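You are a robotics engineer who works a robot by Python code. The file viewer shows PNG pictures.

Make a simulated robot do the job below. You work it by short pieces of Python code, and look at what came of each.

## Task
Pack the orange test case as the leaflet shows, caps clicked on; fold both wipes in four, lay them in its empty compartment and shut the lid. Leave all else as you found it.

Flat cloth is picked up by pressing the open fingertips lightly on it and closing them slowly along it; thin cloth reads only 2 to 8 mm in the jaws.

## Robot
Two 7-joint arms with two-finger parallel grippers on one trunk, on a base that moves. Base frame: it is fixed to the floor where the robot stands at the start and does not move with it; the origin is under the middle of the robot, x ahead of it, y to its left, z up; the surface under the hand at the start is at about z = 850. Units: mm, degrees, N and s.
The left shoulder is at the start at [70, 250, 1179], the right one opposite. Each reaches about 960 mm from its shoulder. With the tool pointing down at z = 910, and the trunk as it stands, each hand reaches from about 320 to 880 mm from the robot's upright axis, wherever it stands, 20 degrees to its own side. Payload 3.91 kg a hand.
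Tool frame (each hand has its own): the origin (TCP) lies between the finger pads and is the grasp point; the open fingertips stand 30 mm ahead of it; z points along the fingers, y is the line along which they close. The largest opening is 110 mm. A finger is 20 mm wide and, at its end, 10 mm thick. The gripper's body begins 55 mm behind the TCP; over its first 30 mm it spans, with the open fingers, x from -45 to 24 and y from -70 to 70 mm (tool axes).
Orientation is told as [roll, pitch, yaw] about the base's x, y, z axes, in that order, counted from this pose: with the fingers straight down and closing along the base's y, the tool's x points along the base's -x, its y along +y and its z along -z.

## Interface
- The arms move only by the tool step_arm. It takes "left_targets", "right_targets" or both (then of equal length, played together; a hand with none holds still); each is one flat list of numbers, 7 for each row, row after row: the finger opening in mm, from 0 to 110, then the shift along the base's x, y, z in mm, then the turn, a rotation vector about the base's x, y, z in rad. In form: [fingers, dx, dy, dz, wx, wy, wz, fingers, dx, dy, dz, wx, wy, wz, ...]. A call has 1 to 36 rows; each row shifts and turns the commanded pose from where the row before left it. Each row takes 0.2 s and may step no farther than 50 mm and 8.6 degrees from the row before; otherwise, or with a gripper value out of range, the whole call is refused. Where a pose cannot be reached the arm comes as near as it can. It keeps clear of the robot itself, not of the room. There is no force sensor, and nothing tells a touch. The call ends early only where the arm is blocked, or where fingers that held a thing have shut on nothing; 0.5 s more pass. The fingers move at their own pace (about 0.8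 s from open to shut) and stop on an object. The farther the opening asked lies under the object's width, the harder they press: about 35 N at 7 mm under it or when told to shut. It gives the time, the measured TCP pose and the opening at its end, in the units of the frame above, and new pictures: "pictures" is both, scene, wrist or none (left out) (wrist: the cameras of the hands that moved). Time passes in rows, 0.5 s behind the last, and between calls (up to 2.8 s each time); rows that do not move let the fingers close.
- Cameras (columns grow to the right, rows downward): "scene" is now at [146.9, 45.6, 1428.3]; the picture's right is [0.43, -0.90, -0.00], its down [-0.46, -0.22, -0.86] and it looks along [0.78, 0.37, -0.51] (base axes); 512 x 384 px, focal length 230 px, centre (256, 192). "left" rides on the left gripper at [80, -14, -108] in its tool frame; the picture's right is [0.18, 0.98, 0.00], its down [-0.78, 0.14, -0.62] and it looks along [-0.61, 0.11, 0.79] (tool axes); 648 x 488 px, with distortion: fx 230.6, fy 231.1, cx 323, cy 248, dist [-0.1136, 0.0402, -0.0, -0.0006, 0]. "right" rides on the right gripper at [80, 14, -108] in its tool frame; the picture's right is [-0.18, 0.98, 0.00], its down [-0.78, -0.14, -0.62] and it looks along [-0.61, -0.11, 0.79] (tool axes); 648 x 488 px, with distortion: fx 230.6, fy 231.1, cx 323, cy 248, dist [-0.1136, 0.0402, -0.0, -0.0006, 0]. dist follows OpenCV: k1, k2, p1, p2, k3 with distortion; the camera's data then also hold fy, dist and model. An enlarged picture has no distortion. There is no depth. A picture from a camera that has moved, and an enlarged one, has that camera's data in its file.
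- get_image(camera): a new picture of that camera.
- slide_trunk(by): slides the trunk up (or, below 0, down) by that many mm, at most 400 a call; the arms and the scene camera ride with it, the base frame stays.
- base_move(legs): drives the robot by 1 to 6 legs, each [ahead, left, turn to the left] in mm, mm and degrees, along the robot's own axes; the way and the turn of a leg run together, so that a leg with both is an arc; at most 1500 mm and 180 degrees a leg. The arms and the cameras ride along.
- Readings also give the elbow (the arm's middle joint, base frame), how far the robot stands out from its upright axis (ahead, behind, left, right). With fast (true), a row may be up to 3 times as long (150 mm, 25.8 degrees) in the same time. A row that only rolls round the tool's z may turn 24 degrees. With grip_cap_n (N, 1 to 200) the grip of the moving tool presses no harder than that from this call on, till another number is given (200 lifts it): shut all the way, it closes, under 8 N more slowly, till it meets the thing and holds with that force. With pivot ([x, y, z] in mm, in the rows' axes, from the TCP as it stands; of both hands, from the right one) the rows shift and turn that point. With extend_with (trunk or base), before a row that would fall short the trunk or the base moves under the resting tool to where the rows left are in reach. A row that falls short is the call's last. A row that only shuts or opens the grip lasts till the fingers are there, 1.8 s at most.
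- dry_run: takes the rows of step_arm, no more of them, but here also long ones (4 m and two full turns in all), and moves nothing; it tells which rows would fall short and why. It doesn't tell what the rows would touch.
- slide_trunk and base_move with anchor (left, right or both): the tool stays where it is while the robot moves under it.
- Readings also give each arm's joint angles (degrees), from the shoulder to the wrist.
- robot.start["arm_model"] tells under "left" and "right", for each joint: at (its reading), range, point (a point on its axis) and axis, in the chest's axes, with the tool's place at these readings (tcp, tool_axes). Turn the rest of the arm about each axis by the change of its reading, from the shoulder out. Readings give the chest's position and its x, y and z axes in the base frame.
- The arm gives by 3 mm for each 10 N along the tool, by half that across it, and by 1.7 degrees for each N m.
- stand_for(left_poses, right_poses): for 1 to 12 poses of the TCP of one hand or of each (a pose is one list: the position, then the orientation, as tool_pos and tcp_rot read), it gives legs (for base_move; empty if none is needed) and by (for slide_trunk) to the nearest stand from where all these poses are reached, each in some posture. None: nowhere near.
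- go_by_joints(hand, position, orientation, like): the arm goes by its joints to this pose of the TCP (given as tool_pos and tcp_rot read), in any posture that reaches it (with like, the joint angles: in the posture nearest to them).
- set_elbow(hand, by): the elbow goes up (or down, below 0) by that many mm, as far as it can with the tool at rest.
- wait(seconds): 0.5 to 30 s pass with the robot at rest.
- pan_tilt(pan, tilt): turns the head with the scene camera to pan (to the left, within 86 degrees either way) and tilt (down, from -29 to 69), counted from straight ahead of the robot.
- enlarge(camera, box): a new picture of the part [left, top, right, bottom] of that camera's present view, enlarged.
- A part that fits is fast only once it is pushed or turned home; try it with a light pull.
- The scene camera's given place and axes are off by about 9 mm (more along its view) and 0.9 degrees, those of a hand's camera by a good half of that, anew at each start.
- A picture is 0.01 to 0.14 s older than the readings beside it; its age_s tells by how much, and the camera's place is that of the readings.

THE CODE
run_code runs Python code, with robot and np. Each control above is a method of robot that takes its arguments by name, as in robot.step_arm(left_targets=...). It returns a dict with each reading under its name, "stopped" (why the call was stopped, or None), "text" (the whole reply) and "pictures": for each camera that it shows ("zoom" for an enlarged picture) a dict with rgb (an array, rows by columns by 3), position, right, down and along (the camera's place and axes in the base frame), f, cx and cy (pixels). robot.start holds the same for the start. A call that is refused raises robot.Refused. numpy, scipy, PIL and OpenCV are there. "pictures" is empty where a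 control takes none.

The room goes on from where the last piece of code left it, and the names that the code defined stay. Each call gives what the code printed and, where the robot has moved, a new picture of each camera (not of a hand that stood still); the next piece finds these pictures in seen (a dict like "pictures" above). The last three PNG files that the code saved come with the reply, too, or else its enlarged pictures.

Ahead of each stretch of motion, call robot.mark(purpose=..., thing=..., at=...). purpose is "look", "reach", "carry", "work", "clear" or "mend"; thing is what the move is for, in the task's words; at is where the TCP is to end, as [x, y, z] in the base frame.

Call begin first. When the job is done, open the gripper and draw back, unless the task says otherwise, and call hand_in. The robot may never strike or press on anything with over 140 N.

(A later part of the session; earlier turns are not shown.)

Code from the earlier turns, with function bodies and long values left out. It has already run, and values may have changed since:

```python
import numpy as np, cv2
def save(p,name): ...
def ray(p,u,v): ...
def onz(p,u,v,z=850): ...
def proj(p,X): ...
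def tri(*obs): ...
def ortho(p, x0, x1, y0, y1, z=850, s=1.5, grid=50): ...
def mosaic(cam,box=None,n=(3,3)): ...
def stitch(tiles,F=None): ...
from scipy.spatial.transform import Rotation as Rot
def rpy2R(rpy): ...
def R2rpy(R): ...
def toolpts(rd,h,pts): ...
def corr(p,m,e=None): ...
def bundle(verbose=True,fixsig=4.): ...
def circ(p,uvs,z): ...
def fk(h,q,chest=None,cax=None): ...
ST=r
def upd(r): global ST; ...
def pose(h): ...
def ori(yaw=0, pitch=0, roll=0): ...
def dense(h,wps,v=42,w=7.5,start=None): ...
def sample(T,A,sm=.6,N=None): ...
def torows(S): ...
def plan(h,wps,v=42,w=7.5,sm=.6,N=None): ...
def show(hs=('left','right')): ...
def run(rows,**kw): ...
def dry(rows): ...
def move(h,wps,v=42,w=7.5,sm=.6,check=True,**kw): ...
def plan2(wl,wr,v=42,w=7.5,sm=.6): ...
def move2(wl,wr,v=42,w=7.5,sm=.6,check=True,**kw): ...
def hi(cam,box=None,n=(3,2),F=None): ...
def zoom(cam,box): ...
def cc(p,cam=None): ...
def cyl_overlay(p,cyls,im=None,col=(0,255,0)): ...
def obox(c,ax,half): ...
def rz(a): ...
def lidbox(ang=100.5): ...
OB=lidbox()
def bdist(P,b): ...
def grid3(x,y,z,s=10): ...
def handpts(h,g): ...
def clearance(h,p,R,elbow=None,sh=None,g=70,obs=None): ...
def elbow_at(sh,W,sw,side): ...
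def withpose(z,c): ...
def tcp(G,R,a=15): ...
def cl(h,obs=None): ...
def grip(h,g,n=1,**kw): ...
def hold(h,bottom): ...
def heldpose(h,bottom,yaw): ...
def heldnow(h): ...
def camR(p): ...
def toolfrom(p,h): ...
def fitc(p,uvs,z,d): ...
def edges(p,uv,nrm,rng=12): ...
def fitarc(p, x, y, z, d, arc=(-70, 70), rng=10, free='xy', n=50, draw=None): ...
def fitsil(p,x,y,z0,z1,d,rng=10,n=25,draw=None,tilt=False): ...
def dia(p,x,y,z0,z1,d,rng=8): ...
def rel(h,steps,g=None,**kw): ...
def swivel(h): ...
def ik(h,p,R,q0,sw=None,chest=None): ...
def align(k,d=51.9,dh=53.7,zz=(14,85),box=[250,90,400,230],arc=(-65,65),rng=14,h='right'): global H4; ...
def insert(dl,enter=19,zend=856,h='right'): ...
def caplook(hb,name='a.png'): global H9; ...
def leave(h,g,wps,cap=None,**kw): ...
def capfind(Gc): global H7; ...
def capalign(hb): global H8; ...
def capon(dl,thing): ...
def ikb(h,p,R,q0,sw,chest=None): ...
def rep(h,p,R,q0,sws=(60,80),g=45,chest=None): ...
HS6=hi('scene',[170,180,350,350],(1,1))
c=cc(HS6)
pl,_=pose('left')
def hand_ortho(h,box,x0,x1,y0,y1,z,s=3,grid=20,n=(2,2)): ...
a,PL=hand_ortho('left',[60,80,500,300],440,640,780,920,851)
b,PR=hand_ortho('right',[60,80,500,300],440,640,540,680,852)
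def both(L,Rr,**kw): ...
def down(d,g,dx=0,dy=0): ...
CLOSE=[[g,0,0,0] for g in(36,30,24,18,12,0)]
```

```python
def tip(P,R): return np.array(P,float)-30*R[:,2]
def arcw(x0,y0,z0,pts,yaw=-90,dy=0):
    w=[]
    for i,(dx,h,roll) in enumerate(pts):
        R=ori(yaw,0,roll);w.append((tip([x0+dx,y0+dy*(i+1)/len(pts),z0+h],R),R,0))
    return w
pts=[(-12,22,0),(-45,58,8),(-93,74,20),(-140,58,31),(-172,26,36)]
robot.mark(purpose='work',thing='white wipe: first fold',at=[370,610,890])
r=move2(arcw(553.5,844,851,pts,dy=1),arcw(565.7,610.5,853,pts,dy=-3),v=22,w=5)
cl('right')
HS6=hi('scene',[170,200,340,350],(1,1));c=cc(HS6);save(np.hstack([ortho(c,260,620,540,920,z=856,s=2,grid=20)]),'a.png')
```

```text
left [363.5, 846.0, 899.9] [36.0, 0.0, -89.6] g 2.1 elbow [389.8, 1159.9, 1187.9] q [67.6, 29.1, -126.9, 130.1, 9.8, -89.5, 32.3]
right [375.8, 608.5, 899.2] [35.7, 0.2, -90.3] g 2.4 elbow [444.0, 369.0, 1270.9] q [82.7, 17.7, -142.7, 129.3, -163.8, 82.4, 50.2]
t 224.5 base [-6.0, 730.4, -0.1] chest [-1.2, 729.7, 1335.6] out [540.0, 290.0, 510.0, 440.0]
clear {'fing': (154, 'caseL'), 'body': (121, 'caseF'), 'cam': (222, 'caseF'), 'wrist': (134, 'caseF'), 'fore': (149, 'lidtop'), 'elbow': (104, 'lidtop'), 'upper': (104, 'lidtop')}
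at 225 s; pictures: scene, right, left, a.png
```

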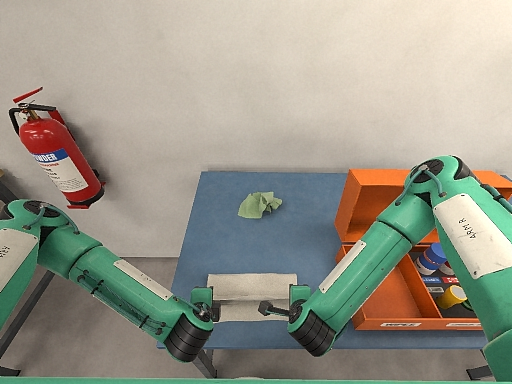

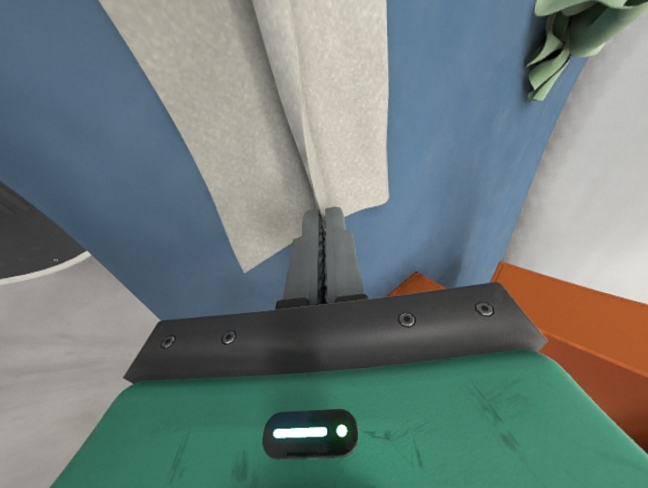

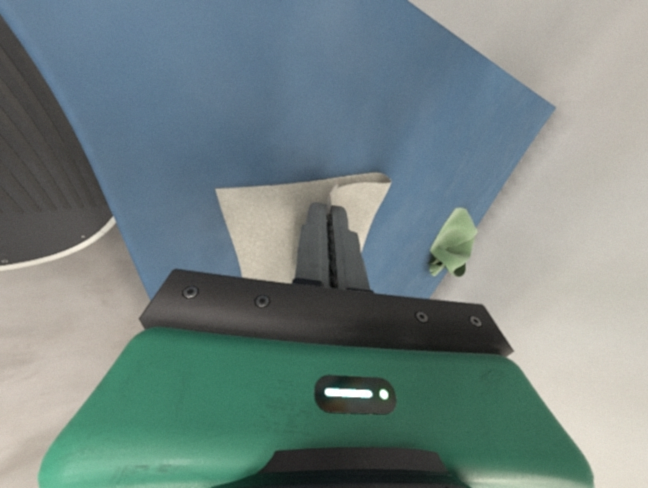

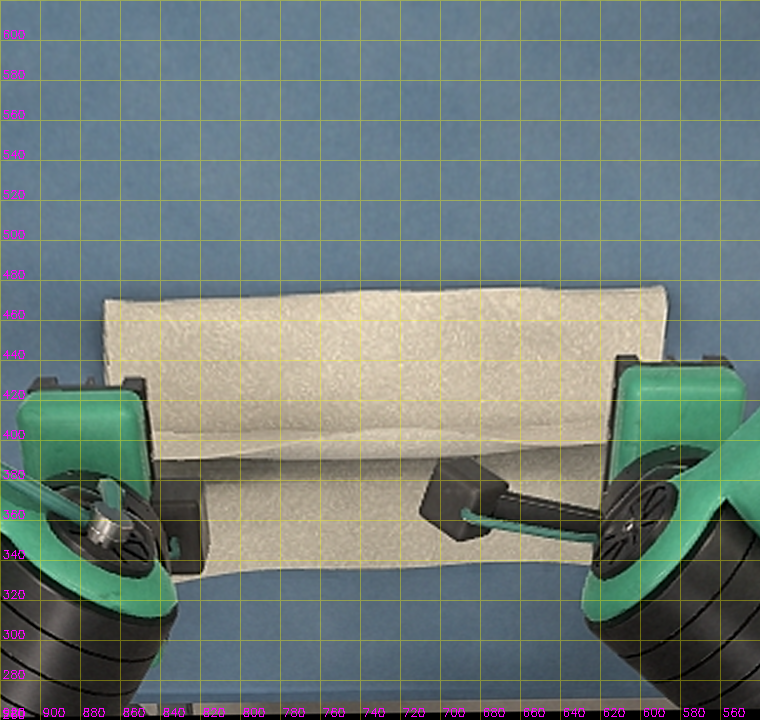

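```python
r=both([[0,-4,0,-2],[0,-3,0,-2],[26,0,0,0]],[[0,-6,0,-2],[0,-4,0,-2],[26,0,0,0]])
save(np.hstack([zoom('left',[200,110,430,280])['rgb'],zoom('right',[200,110,430,280])['rgb']]),'a.png')
```

```text
left [356.8, 846.2, 895.5] [36.0, 0.0, -89.5] g 26.1 elbow [388.2, 1159.2, 1183.0] q [66.8, 28.8, -127.3, 130.3, 9.0, -90.2, 32.9]
right [365.9, 608.4, 896.1] [35.7, 0.1, -90.3] g 26.4 elbow [448.1, 384.0, 1270.8] q [83.0, 15.4, -144.7, 129.9, -163.8, 83.2, 53.2]
t 225.8 base [-6.0, 730.5, -0.1] chest [-1.2, 729.6, 1334.3] out [540.0, 290.0, 510.0, 420.0]
at 226 s; pictures: scene, right, left, a.png
```

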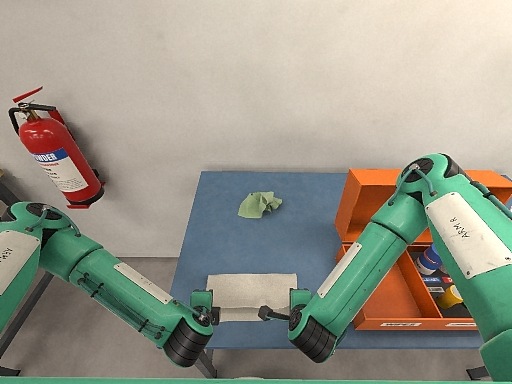

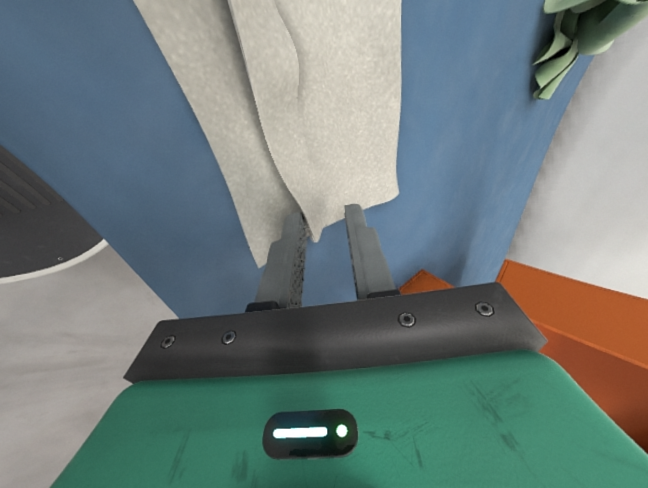

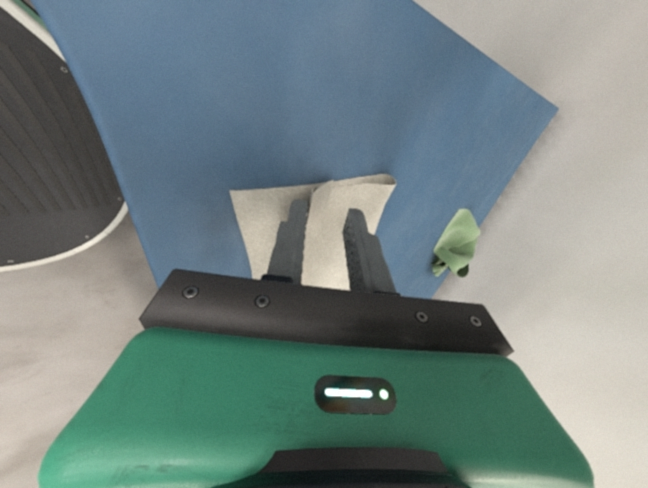

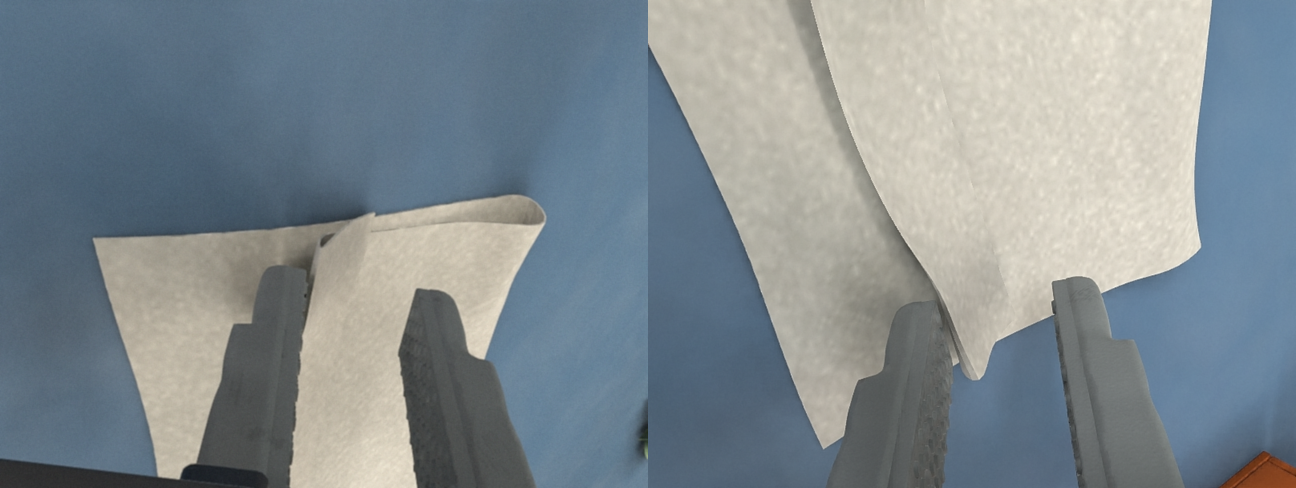

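```python
def outw(h,xe,z):
    p,R=pose(h);T=p+30*R[:,2]
    return [(p+[-28,0,3],R,26,14),(p+[-40,0,22],ori(-90,0,28),22,20),(tip([xe,T[1],z],ori(-90)),ori(-90),12,22)]
r=move2(outw('left',380,900),outw('right',388,900),w=6)
a,PL=hand_ortho('left',[120,80,500,300],300,490,780,920,854);b,PR=hand_ortho('right',[120,40,500,300],300,490,560,700,855)
save(np.hstack([a,b]),'a.png');save(PL,'b.png');save(PR,'c.png')
```

```text
left [379.6, 845.6, 930.5] [0.0, 0.0, -90.3] g 12.3 elbow [395.2, 1191.0, 1256.1] q [78.0, 34.4, -115.0, 123.6, 62.6, -70.2, 6.0]
right [387.8, 608.3, 929.4] [0.1, -0.1, -90.1] g 12.3 elbow [412.1, 283.9, 1298.1] q [85.8, 31.6, -123.7, 122.7, -114.8, 62.8, 8.5]
t 228.4 base [-6.0, 730.5, -0.1] chest [-1.0, 729.5, 1334.2] out [500.0, 290.0, 540.0, 530.0]
at 228 s; pictures: scene, right, left, a.png, b.png, c.png
```

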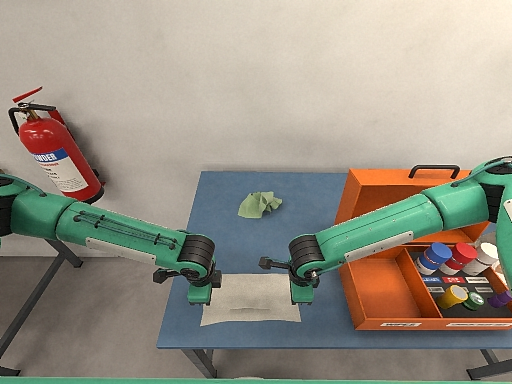

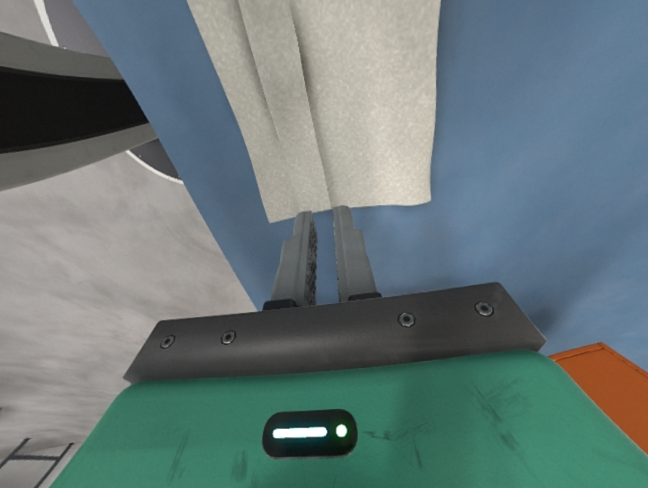

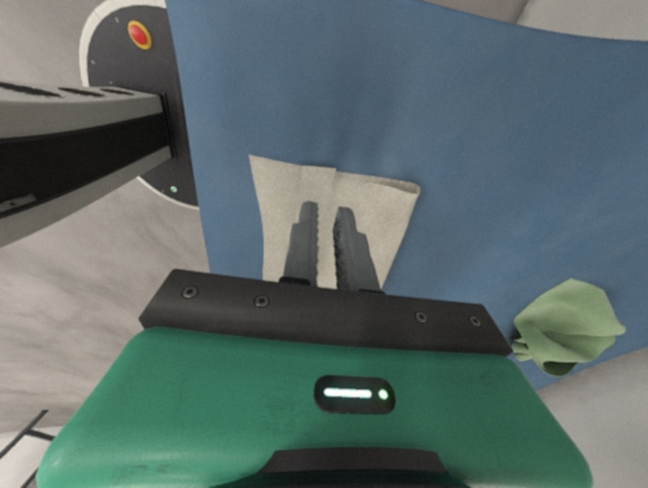

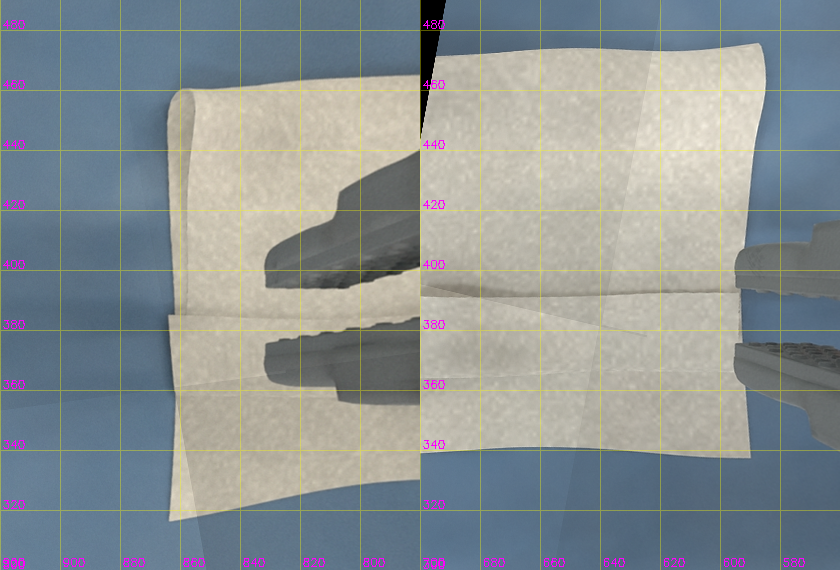

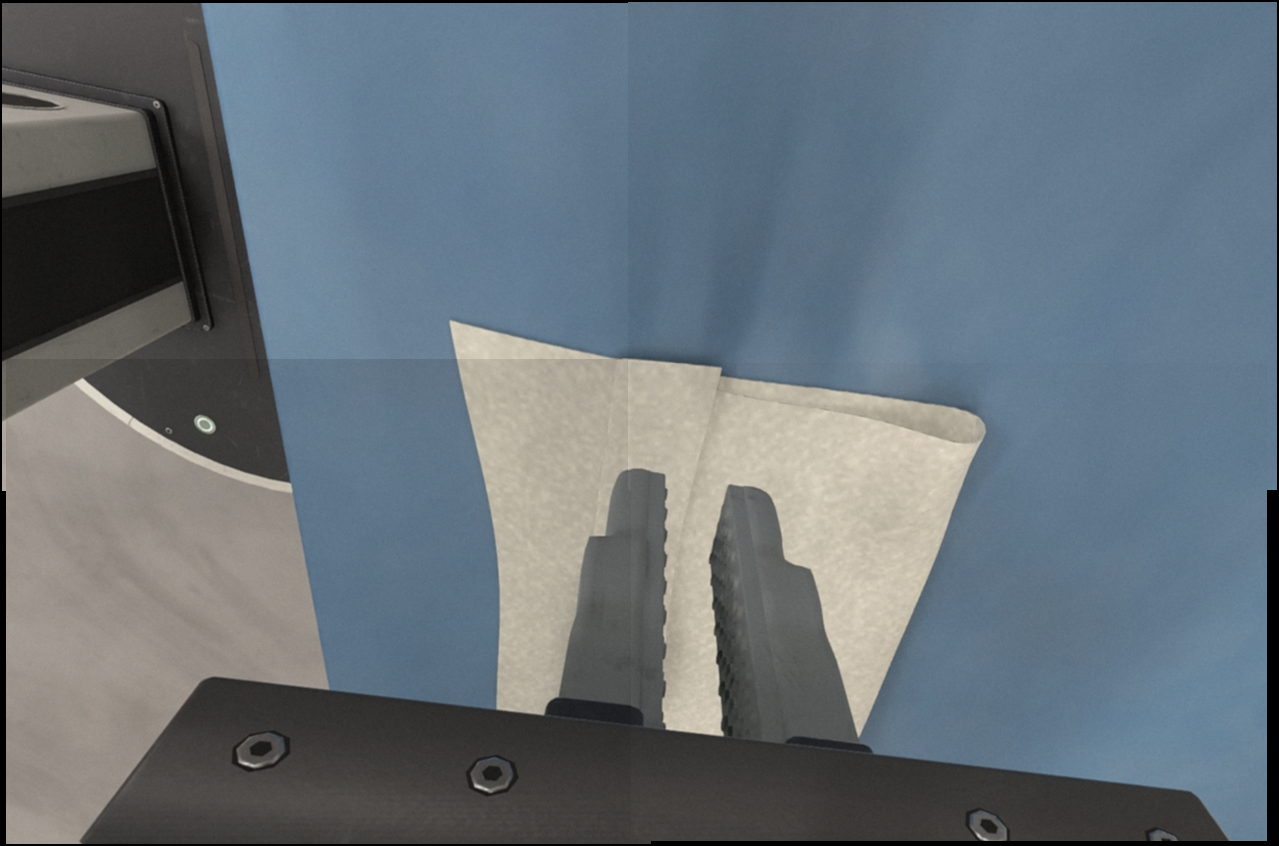

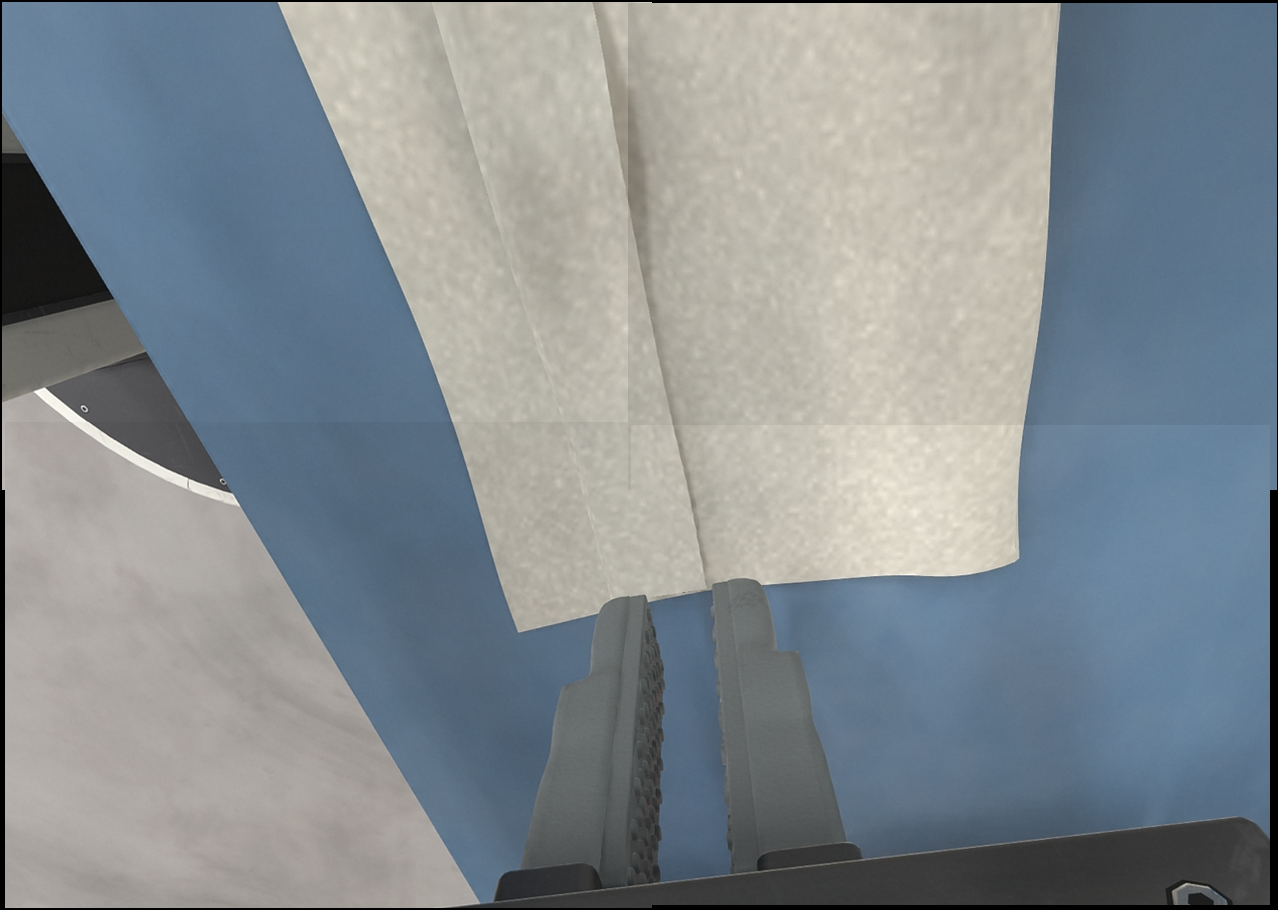

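```python
save(zoom('left',[285,145,355,200]),'a.png');save(zoom('left',[360,160,430,210]),'b.png');save(zoom('scene',[200,270,310,330]),'c.png')
```

```text
at 228 s; pictures: a.png, b.png, c.png
```

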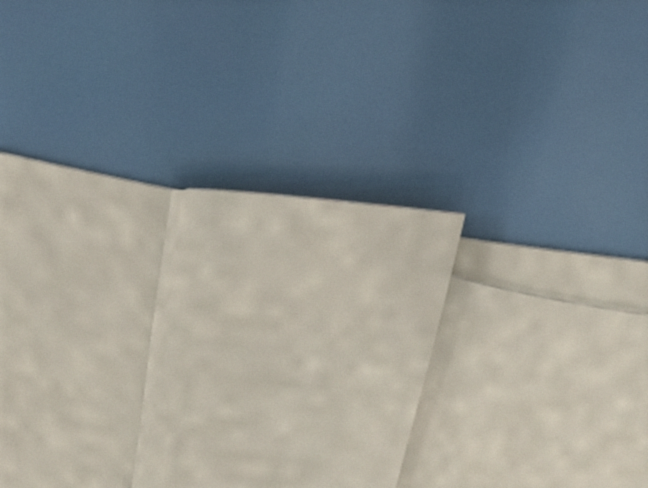

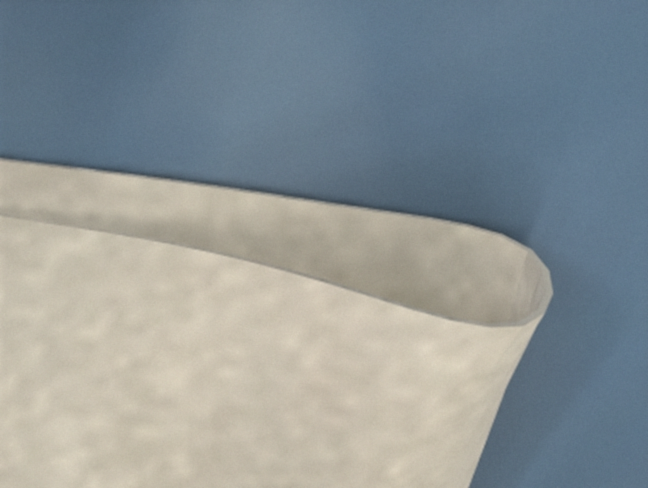

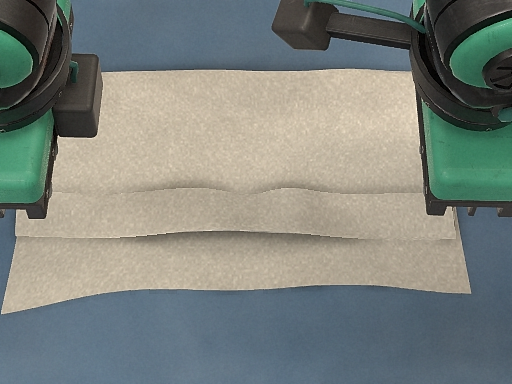

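```python
robot.mark(purpose='mend',thing='white wipe: turn the doubled hem out',at=[340,608,900])
pl,_=pose('left');pr,_=pose('right')
GL=np.array([384.5+5-40,846,884.2]);GR=np.array([392+5-40,609,886.2])
r=move2([(GL+[0,0,14],ori(-90),80,22),(GL,ori(-90),80,8)],[(GR+[0,0,14],ori(-90),80,22),(GR,ori(-90),80,8)])
save(np.hstack([zoom('left',[300,130,460,250])['rgb'],zoom('right',[290,130,450,250])['rgb']]),'a.png')
```

```text
left [349.7, 846.5, 884.0] [-0.1, -0.1, -90.3] g 78.6 elbow [388.1, 1185.0, 1220.0] q [72.2, 33.4, -117.9, 122.7, 54.9, -68.7, 9.6]
right [357.3, 608.7, 886.0] [-0.1, 0.4, -90.2] g 78.6 elbow [410.9, 291.9, 1263.1] q [80.4, 30.3, -126.5, 122.3, -122.7, 61.2, 13.6]
t 230.2 base [-6.0, 730.5, -0.1] chest [-0.9, 729.6, 1333.6] out [500.0, 290.0, 540.0, 520.0]
at 230 s; pictures: scene, right, left, a.png
```

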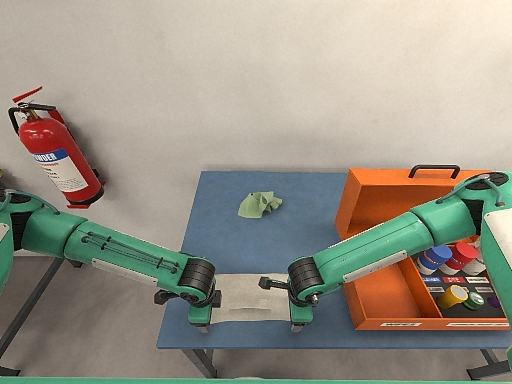

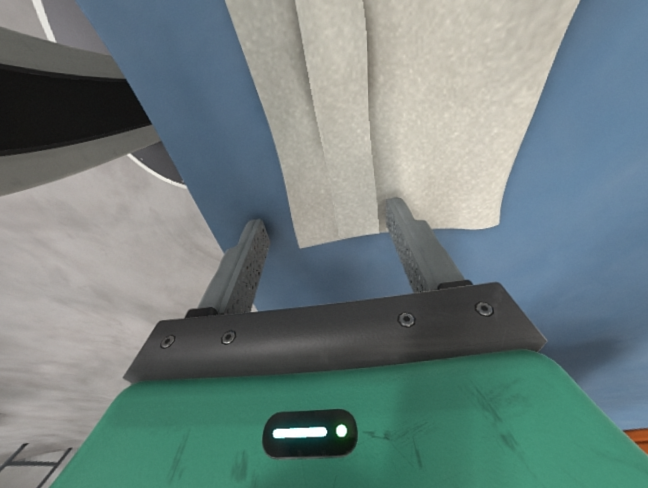

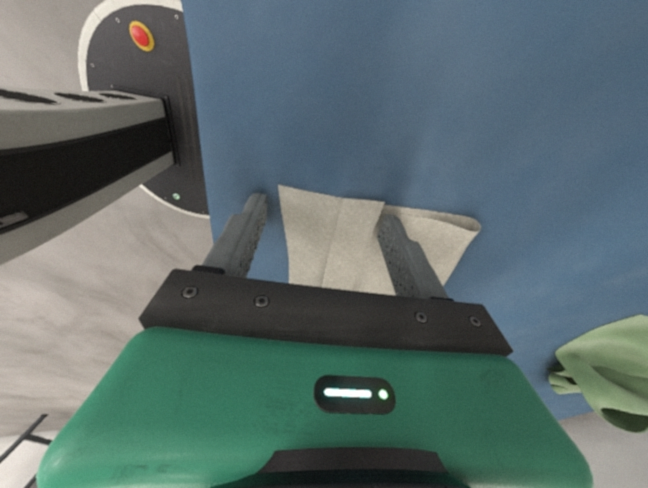

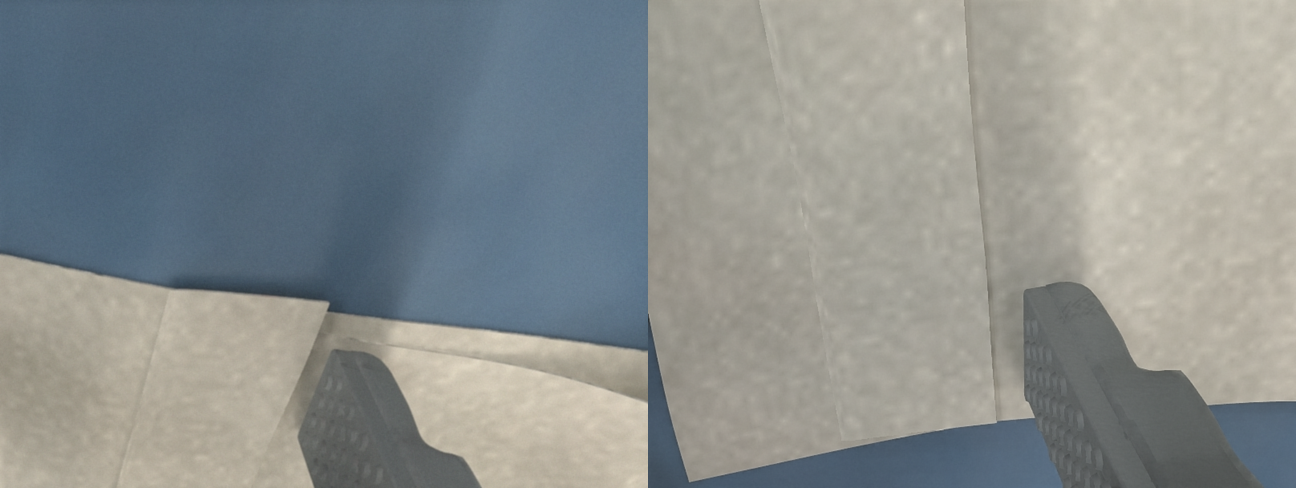

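```python
zl=cc(zoom('left',[300,130,460,250]));print('hem corner',tri((PL,721,367),(zl,329,302)),'crease',tri((PL,622,358),(zl,172,289)))
steps=[[80,-3,0,0],[80,-3,0,0],[80,-2.5,0,0],[80,-1,0,2.5],[80,-1.5,0,3.5],[80,-2,0,3],[80,-2.5,0,3]]
r=both(steps,steps)
save(np.hstack([zoom('left',[300,130,460,250])['rgb'],zoom('right',[290,130,450,250])['rgb']]),'a.png')
```

```text
hem corner (array([385. , 863.9, 853.8]), [0.1, 0.1]) crease (array([359.2, 860.1, 849.6]), [0.3, 0.3])
left [334.1, 846.3, 895.6] [-0.1, 0.0, -90.3] g 78.6 elbow [389.1, 1185.9, 1223.9] q [72.7, 33.5, -118.4, 125.7, 54.1, -70.0, 12.2]
right [341.7, 608.6, 898.0] [-0.1, 0.4, -90.2] g 78.6 elbow [409.9, 289.1, 1264.9] q [80.4, 30.8, -126.2, 125.4, -123.8, 63.0, 15.9]
t 232.1 base [-6.0, 730.5, -0.1] chest [-1.0, 729.7, 1335.1] out [500.0, 290.0, 540.0, 520.0]
at 232 s; pictures: scene, right, left, a.png
```

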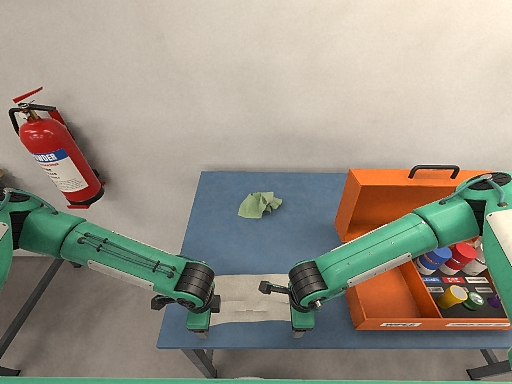

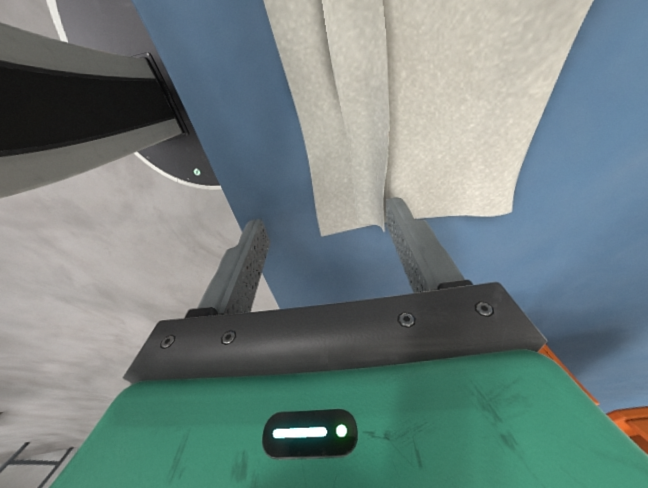

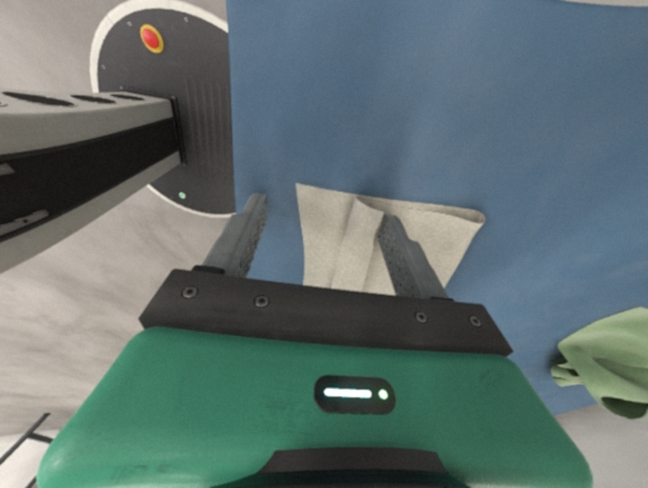

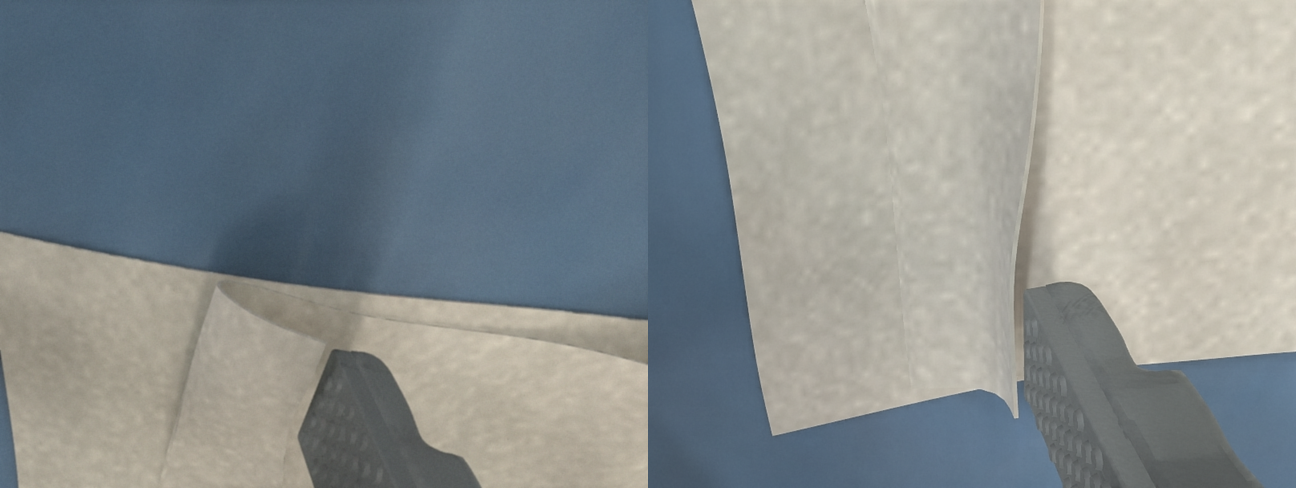

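```python
steps=[[80,-4,0,2],[80,-5,0,1],[80,-6,0,0],[80,-7,0,-2],[80,-8,0,-3],[80,-8,0,-3],[80,-7,0,-2]]
r=both(steps,steps)
save(np.hstack([zoom('left',[300,130,500,280])['rgb'],zoom('right',[290,100,490,250])['rgb']]),'a.png');save(zoom('scene',[190,265,320,335]),'c.png')
```

```text
left [289.1, 845.6, 888.7] [-0.2, -0.1, -90.2] g 78.6 elbow [383.0, 1182.2, 1201.1] q [69.0, 32.9, -119.9, 129.9, 48.1, -72.8, 18.2]
right [296.2, 609.3, 891.1] [-0.1, 0.4, -90.2] g 78.6 elbow [406.9, 294.0, 1242.9] q [77.0, 29.9, -127.8, 129.8, -130.3, 66.0, 23.0]
t 234.1 base [-6.0, 730.5, -0.1] chest [-1.2, 729.3, 1334.3] out [500.0, 290.0, 540.0, 520.0]
at 234 s; pictures: scene, right, left, a.png, c.png
```

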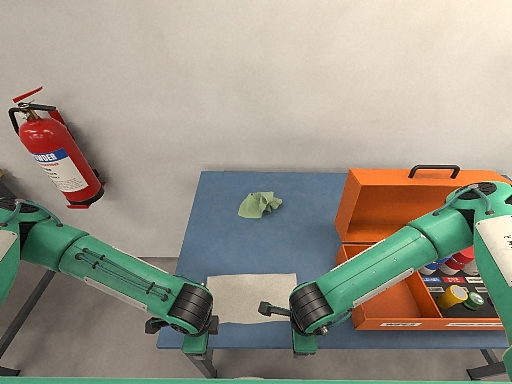

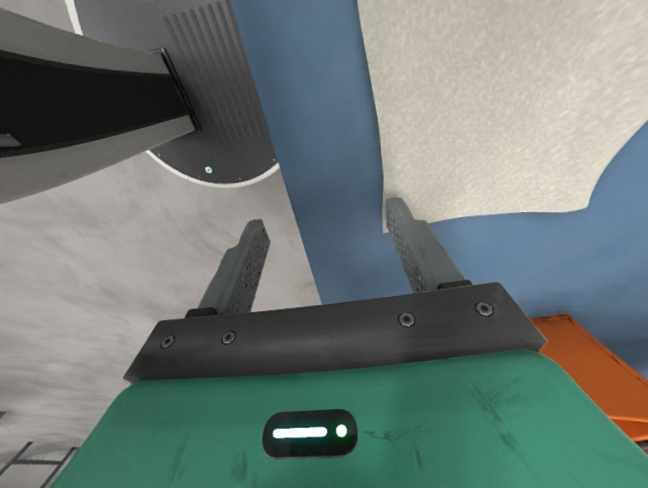

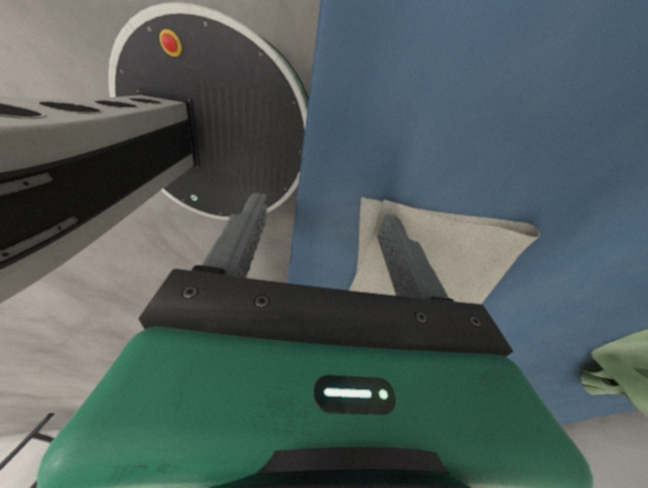

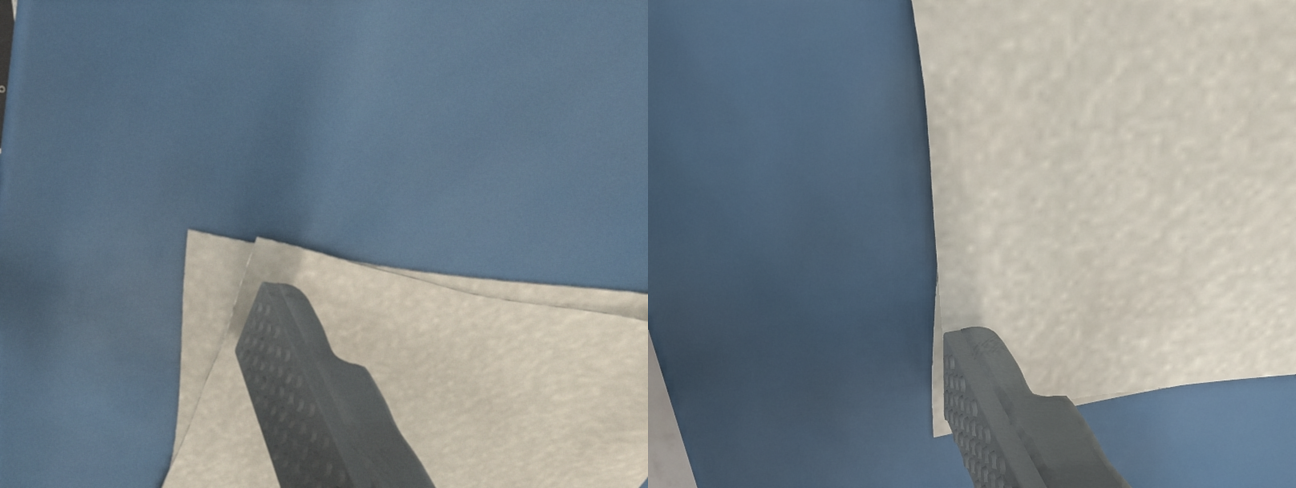

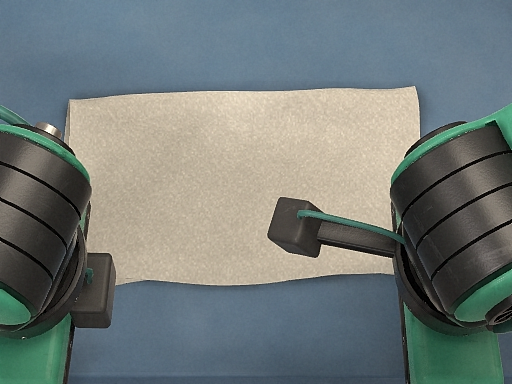

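```python
def oriT(yaw,pitch,lean=0,leandir=0):
    # tool with yaw and pitch, then fingers leaned by 'lean' degrees toward the horizontal direction leandir
    ax=np.array([np.sin(np.radians(leandir)),-np.cos(np.radians(leandir)),0])
    return Rot.from_rotvec(ax*np.radians(lean)).as_matrix()@ori(yaw,pitch)
print(oriT(90,6,20)[:,2],oriT(-90,6,20)[:,2])
def handgap(pl,Rl,pr,Rr,gl=5,gr=5):
    from scipy.spatial import cKDTree
    A=np.vstack([pl+v@Rl.T for v in handpts('left',gl).values()]);B=np.vstack([pr+v@Rr.T for v in handpts('right',gr).values()])
    return cKDTree(A).query(B)[0].min().round(0)
OB['table']=obox([635,230,841],np.eye(3),[358,740,10])
def objcl(h,p,R,g=5):
    k=clearance(h,p,R,None,None,g,{o:b for o,b in OB.items() if o!='table'});return {a:k[a] for a in('fing','body','cam','wrist')}
qr=ST['right_joint angles'];ql=ST['left_joint angles']
Rr=ori(0,6);Rl=ori(180,6)
rep('right',tip([351,728,853],Rr),Rr,[75,10,-130,120,-120,70,-60],(70,90));rep('left',tip([453,728,853],Rl),Rl,[75,20,-120,120,60,-70,-80],(70,90));print(handgap(tip([453,728,853],Rl),Rl,tip([351,728,853],Rr),Rr,42,42))
for ch in([0,340,1335],[40,280,1335]):
  print(ch)
  for x,z,l in((440,1110,10),(510,1000,22),(392,884,20)):
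    Rr=oriT(90,6,l);Rl=oriT(-90,6,l);pr=tip([x,293,z],Rr);pl=tip([x,395,z],Rl)
    rep('right',pr,Rr,[75,20,-130,120,-130,70,-150],(70,90),chest=ch);rep('left',pl,Rl,[75,20,-120,120,50,-70,20],(70,90),chest=ch)
    if ch[0]==0:print('   ',objcl('right',pr,Rr,24),objcl('left',pl,Rl,24))
```

```text
[ 0.34  0.1  -0.93] [ 0.34 -0.1  -0.93]
right [348, 728, 883] ((84, 'table'), 'body') sw70 [83, 6, -129, 115, -122, 61, -57] cl 94 | sw90 [69, 15, -114, 115, -128, 75, -68] cl 79
left [456, 728, 883] ((84, 'table'), 'body') sw70 [82, 11, -122, 96, 84, -57, -93] cl 175 | sw90 [69, 16, -105, 96, 73, -72, -96] cl 175
35.0
[0, 340, 1335]
right [435, 290, 1139] ((99, 'lidtop'), 'body') sw70 [108, 27, -110, 127, -94, 66, -171] cl 203 | sw90 [95, 30, -97, 127, -99, 79, -171] cl 190 X
left [435, 398, 1139] ((97, 'lidtop'), 'body') sw70 [108, 29, -110, 128, 85, -66, 8] cl 201 | sw90 [89, 32, -90, 128, 78, -84, 5] cl 201
    {'fing': (114, 'lidtop'), 'body': (99, 'lidtop'), 'cam': (164, 'lidtop'), 'wrist': (158, 'lidtop')} {'fing': (112, 'lidL'), 'body': (97, 'lidtop'), 'cam': (164, 'lidtop'), 'wrist': (156, 'lidtop')}
right [499, 290, 1028] ((47, 'lidtop'), 'body') sw70 [96, 24, -118, 119, -123, 62, -164] cl 114 | sw90 [84, 29, -105, 119, -126, 72, -171] cl 114 X
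left [499, 398, 1028] ((27, 'lidL'), 'body') sw70 [96, 26, -118, 120, 55, -62, 14] cl 112 | sw90 [78, 31, -98, 120, 51, -76, 3] cl 112
    {'fing': (56, 'cans'), 'body': (47, 'lidtop'), 'cam': (89, 'cans'), 'wrist': (81, 'lidtop')} {'fing': (41, 'lidL'), 'body': (27, 'lidL'), 'cam': (92, 'lidL'), 'wrist': (79, 'lidtop')}
right [382, 290, 912] ((9, 'caseF'), 'body') sw70 [84, 17, -130, 125, -144, 66, -142] cl 90 | sw90 [68, 26, -114, 125, -147, 76, -158] cl 87
left [382, 398, 912] ((9, 'caseF'), 'body') sw70 [83, 19, -130, 125, 34, -66, 36] cl 109 | sw90 [68, 28, -113, 125, 31, -76, 20] cl 109
    {'fing': (18, 'caseF'), 'body': (9, 'caseF'), 'cam': (16, 'lampo'), 'wrist': (43, 'lampo')} {'fing': (19, 'caseF'), 'body': (9, 'caseF'), 'cam': (48, 'caseF'), 'wrist': (56, 'caseF')}
[40, 280, 1335]
right [435, 290, 1139] ((99, 'lidtop'), 'body') sw70 [107, 17, -106, 127, -95, 68, -160] cl 203 | sw90 [89, 20, -90, 127, -102, 86, -162] cl 138
left [435, 398, 1139] ((97, 'lidtop'), 'body') sw70 [112, 39, -114, 138, 82, -65, 8] cl 201 | sw90 [88, 43, -90, 138, 78, -84, 5] cl 201
right [499, 290, 1028] ((47, 'lidtop'), 'body') sw70 [95, 14, -117, 120, -123, 66, -154] cl 114 | sw90 [79, 20, -101, 120, -129, 81, -165] cl 75
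left [499, 398, 1028] ((27, 'lidL'), 'body') sw70 [97, 36, -122, 130, 50, -63, 15] cl 112 | sw90 [75, 42, -99, 130, 47, -77, 2] cl 112
right [382, 290, 912] ((9, 'caseF'), 'body') sw70 [84, 3, -131, 123, -140, 69, -132] cl 75 | sw90 [70, 13, -118, 123, -145, 80, -147] cl 59
left [382, 398, 912] ((9, 'caseF'), 'body') sw70 [81, 28, -134, 134, 25, -69, 37] cl 109 | sw90 [64, 38, -115, 134, 24, -77, 19] cl 109
at 234 s; pictures: none, as the robot has not moved
```

```python
def gapcheck(rows):
    P={h:list(pose(h)) for h in rows};m=[]
    for i in range(len(rows['left'])):
        for h in rows:
            x=rows[h][i];P[h]=[P[h][0]+x[1:4],Rot.from_rotvec(x[4:]).as_matrix()@P[h][1]]
        m.append(handgap(*P['left'],*P['right'],rows['left'][i,0],rows['right'][i,0]))
    return np.array(m)
Rr=ori(0,6);Rl=ori(180,6);pl,_=pose('left');pr,_=pose('right')
wl=[(pl+[0,0,35],None,70,22),([440,830,945],ori(-130,3),44),([462,745,940],ori(-178,6),42),(tip([450,726,895],Rl),Rl,42,22)]
wr=[(pr+[0,0,35],None,70,22),([325,630,945],ori(-45,3),44),([338,710,940],ori(-2,6),42),(tip([351,728,895],Rr),Rr,42,22)]
rows=plan2(wl,wr);print(gapcheck(rows),dry(rows))
assert gapcheck(rows).min()>25 and 'every row' in dry(rows)
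robot.mark(purpose='reach',thing='middle of the folded white wipe',at=[348,728,884])
r=run(rows)
a,PL=hand_ortho('left',[60,60,600,300],300,500,560,900,851,s=2.2,n=(3,2));b,PR=hand_ortho('right',[60,60,600,300],300,500,560,900,854,s=2.2,n=(3,2))
save(np.vstack([a,b]),'a.png')
```

```text
[ 86.  84.  76.  71.  75.  90. 109. 109.  90.  62.  45.  36.  37.  41.
  37.  33.] every row is in reach
left [453.2, 726.4, 924.5] [0.2, -6.0, -179.7] g 44.1 elbow [454.1, 1057.1, 1282.8] q [83.7, 13.7, -116.7, 100.2, 84.3, -63.6, -91.7]
right [348.7, 727.4, 924.0] [0.1, -6.0, 0.2] g 43.2 elbow [464.0, 458.0, 1327.9] q [90.7, 5.3, -129.7, 119.9, -118.0, 59.3, -55.8]
t 237.8 base [-6.0, 730.5, -0.1] chest [-0.1, 729.8, 1335.1] out [580.0, 290.0, 400.0, 360.0]
at 238 s; pictures: scene, right, left, a.png
```

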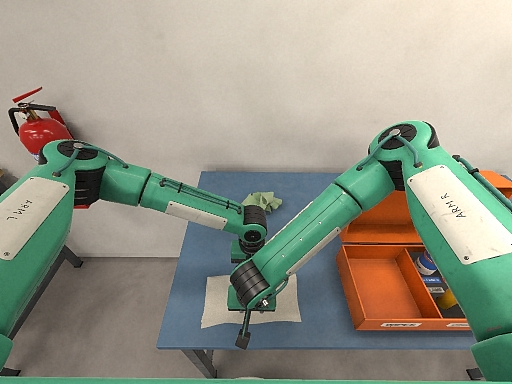

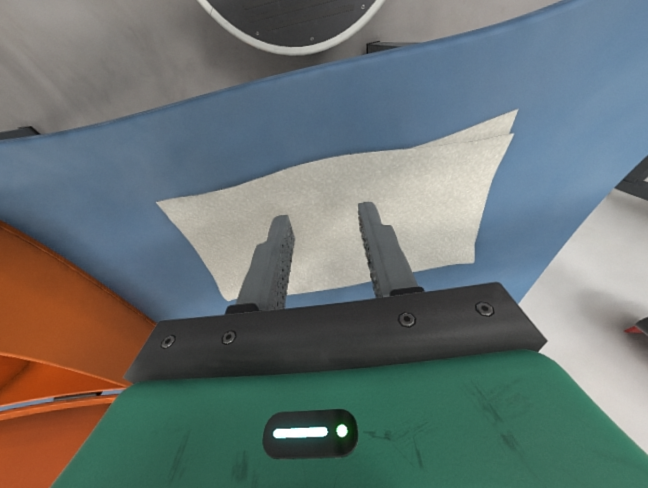

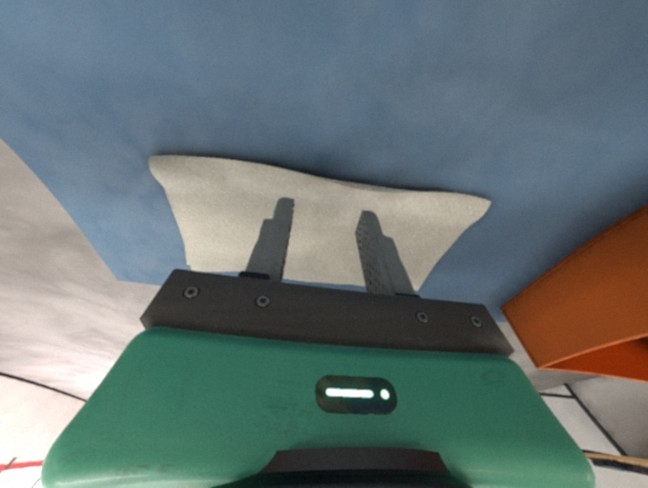

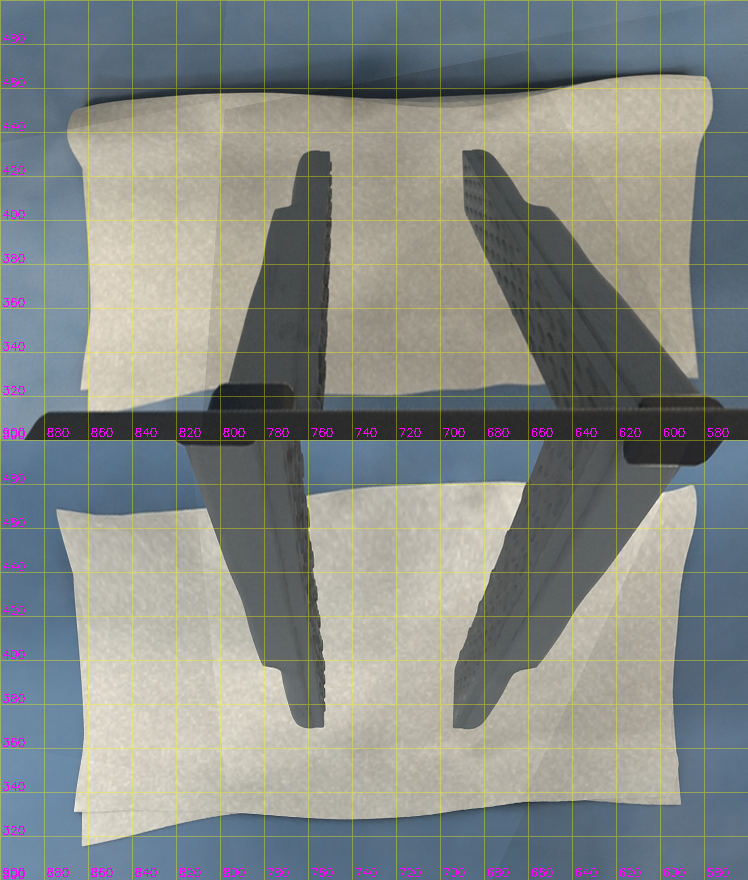

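```python
r=both(down(924.5-880.3,42,-9,-3.3),down(924-882.6,42,-2.5,.5))
CLOSE=[[g,0,0,0] for g in(32,22,12,0)]
r=both(CLOSE,CLOSE)
save(np.hstack([zoom('left',[180,110,470,300])['rgb'],zoom('right',[180,110,470,300])['rgb']]),'a.png')
```

```text
left [444.0, 723.0, 883.0] [0.3, -5.9, -179.6] g 41.1 elbow [452.0, 1045.0, 1259.0] q [80.3, 11.9, -119.3, 97.4, 81.4, -60.5, -90.9]
right [345.5, 728.7, 884.4] [0.1, -6.1, 0.2] g 43.2 elbow [459.9, 451.9, 1279.9] q [83.9, 6.1, -129.9, 116.0, -122.9, 60.9, -57.0]
t 239.8 base [-6.0, 730.5, -0.1] chest [-1.3, 729.7, 1334.6] out [570.0, 290.0, 390.0, 360.0]
left [444.1, 723.1, 882.9] [0.4, -6.0, -179.8] g 1.8 elbow [452.1, 1045.0, 1258.0] q [80.2, 12.0, -119.2, 97.3, 81.5, -60.4, -91.2]
right [345.4, 728.2, 884.5] [0.3, -6.4, 0.3] g 2.4 elbow [460.0, 451.1, 1280.0] q [83.9, 6.2, -129.9, 116.3, -123.5, 61.0, -56.7]
t 246.2 base [-6.0, 730.5, -0.1] chest [-1.2, 729.6, 1334.6] out [570.0, 290.0, 390.0, 360.0]
at 246 s; pictures: scene, right, left, a.png
```

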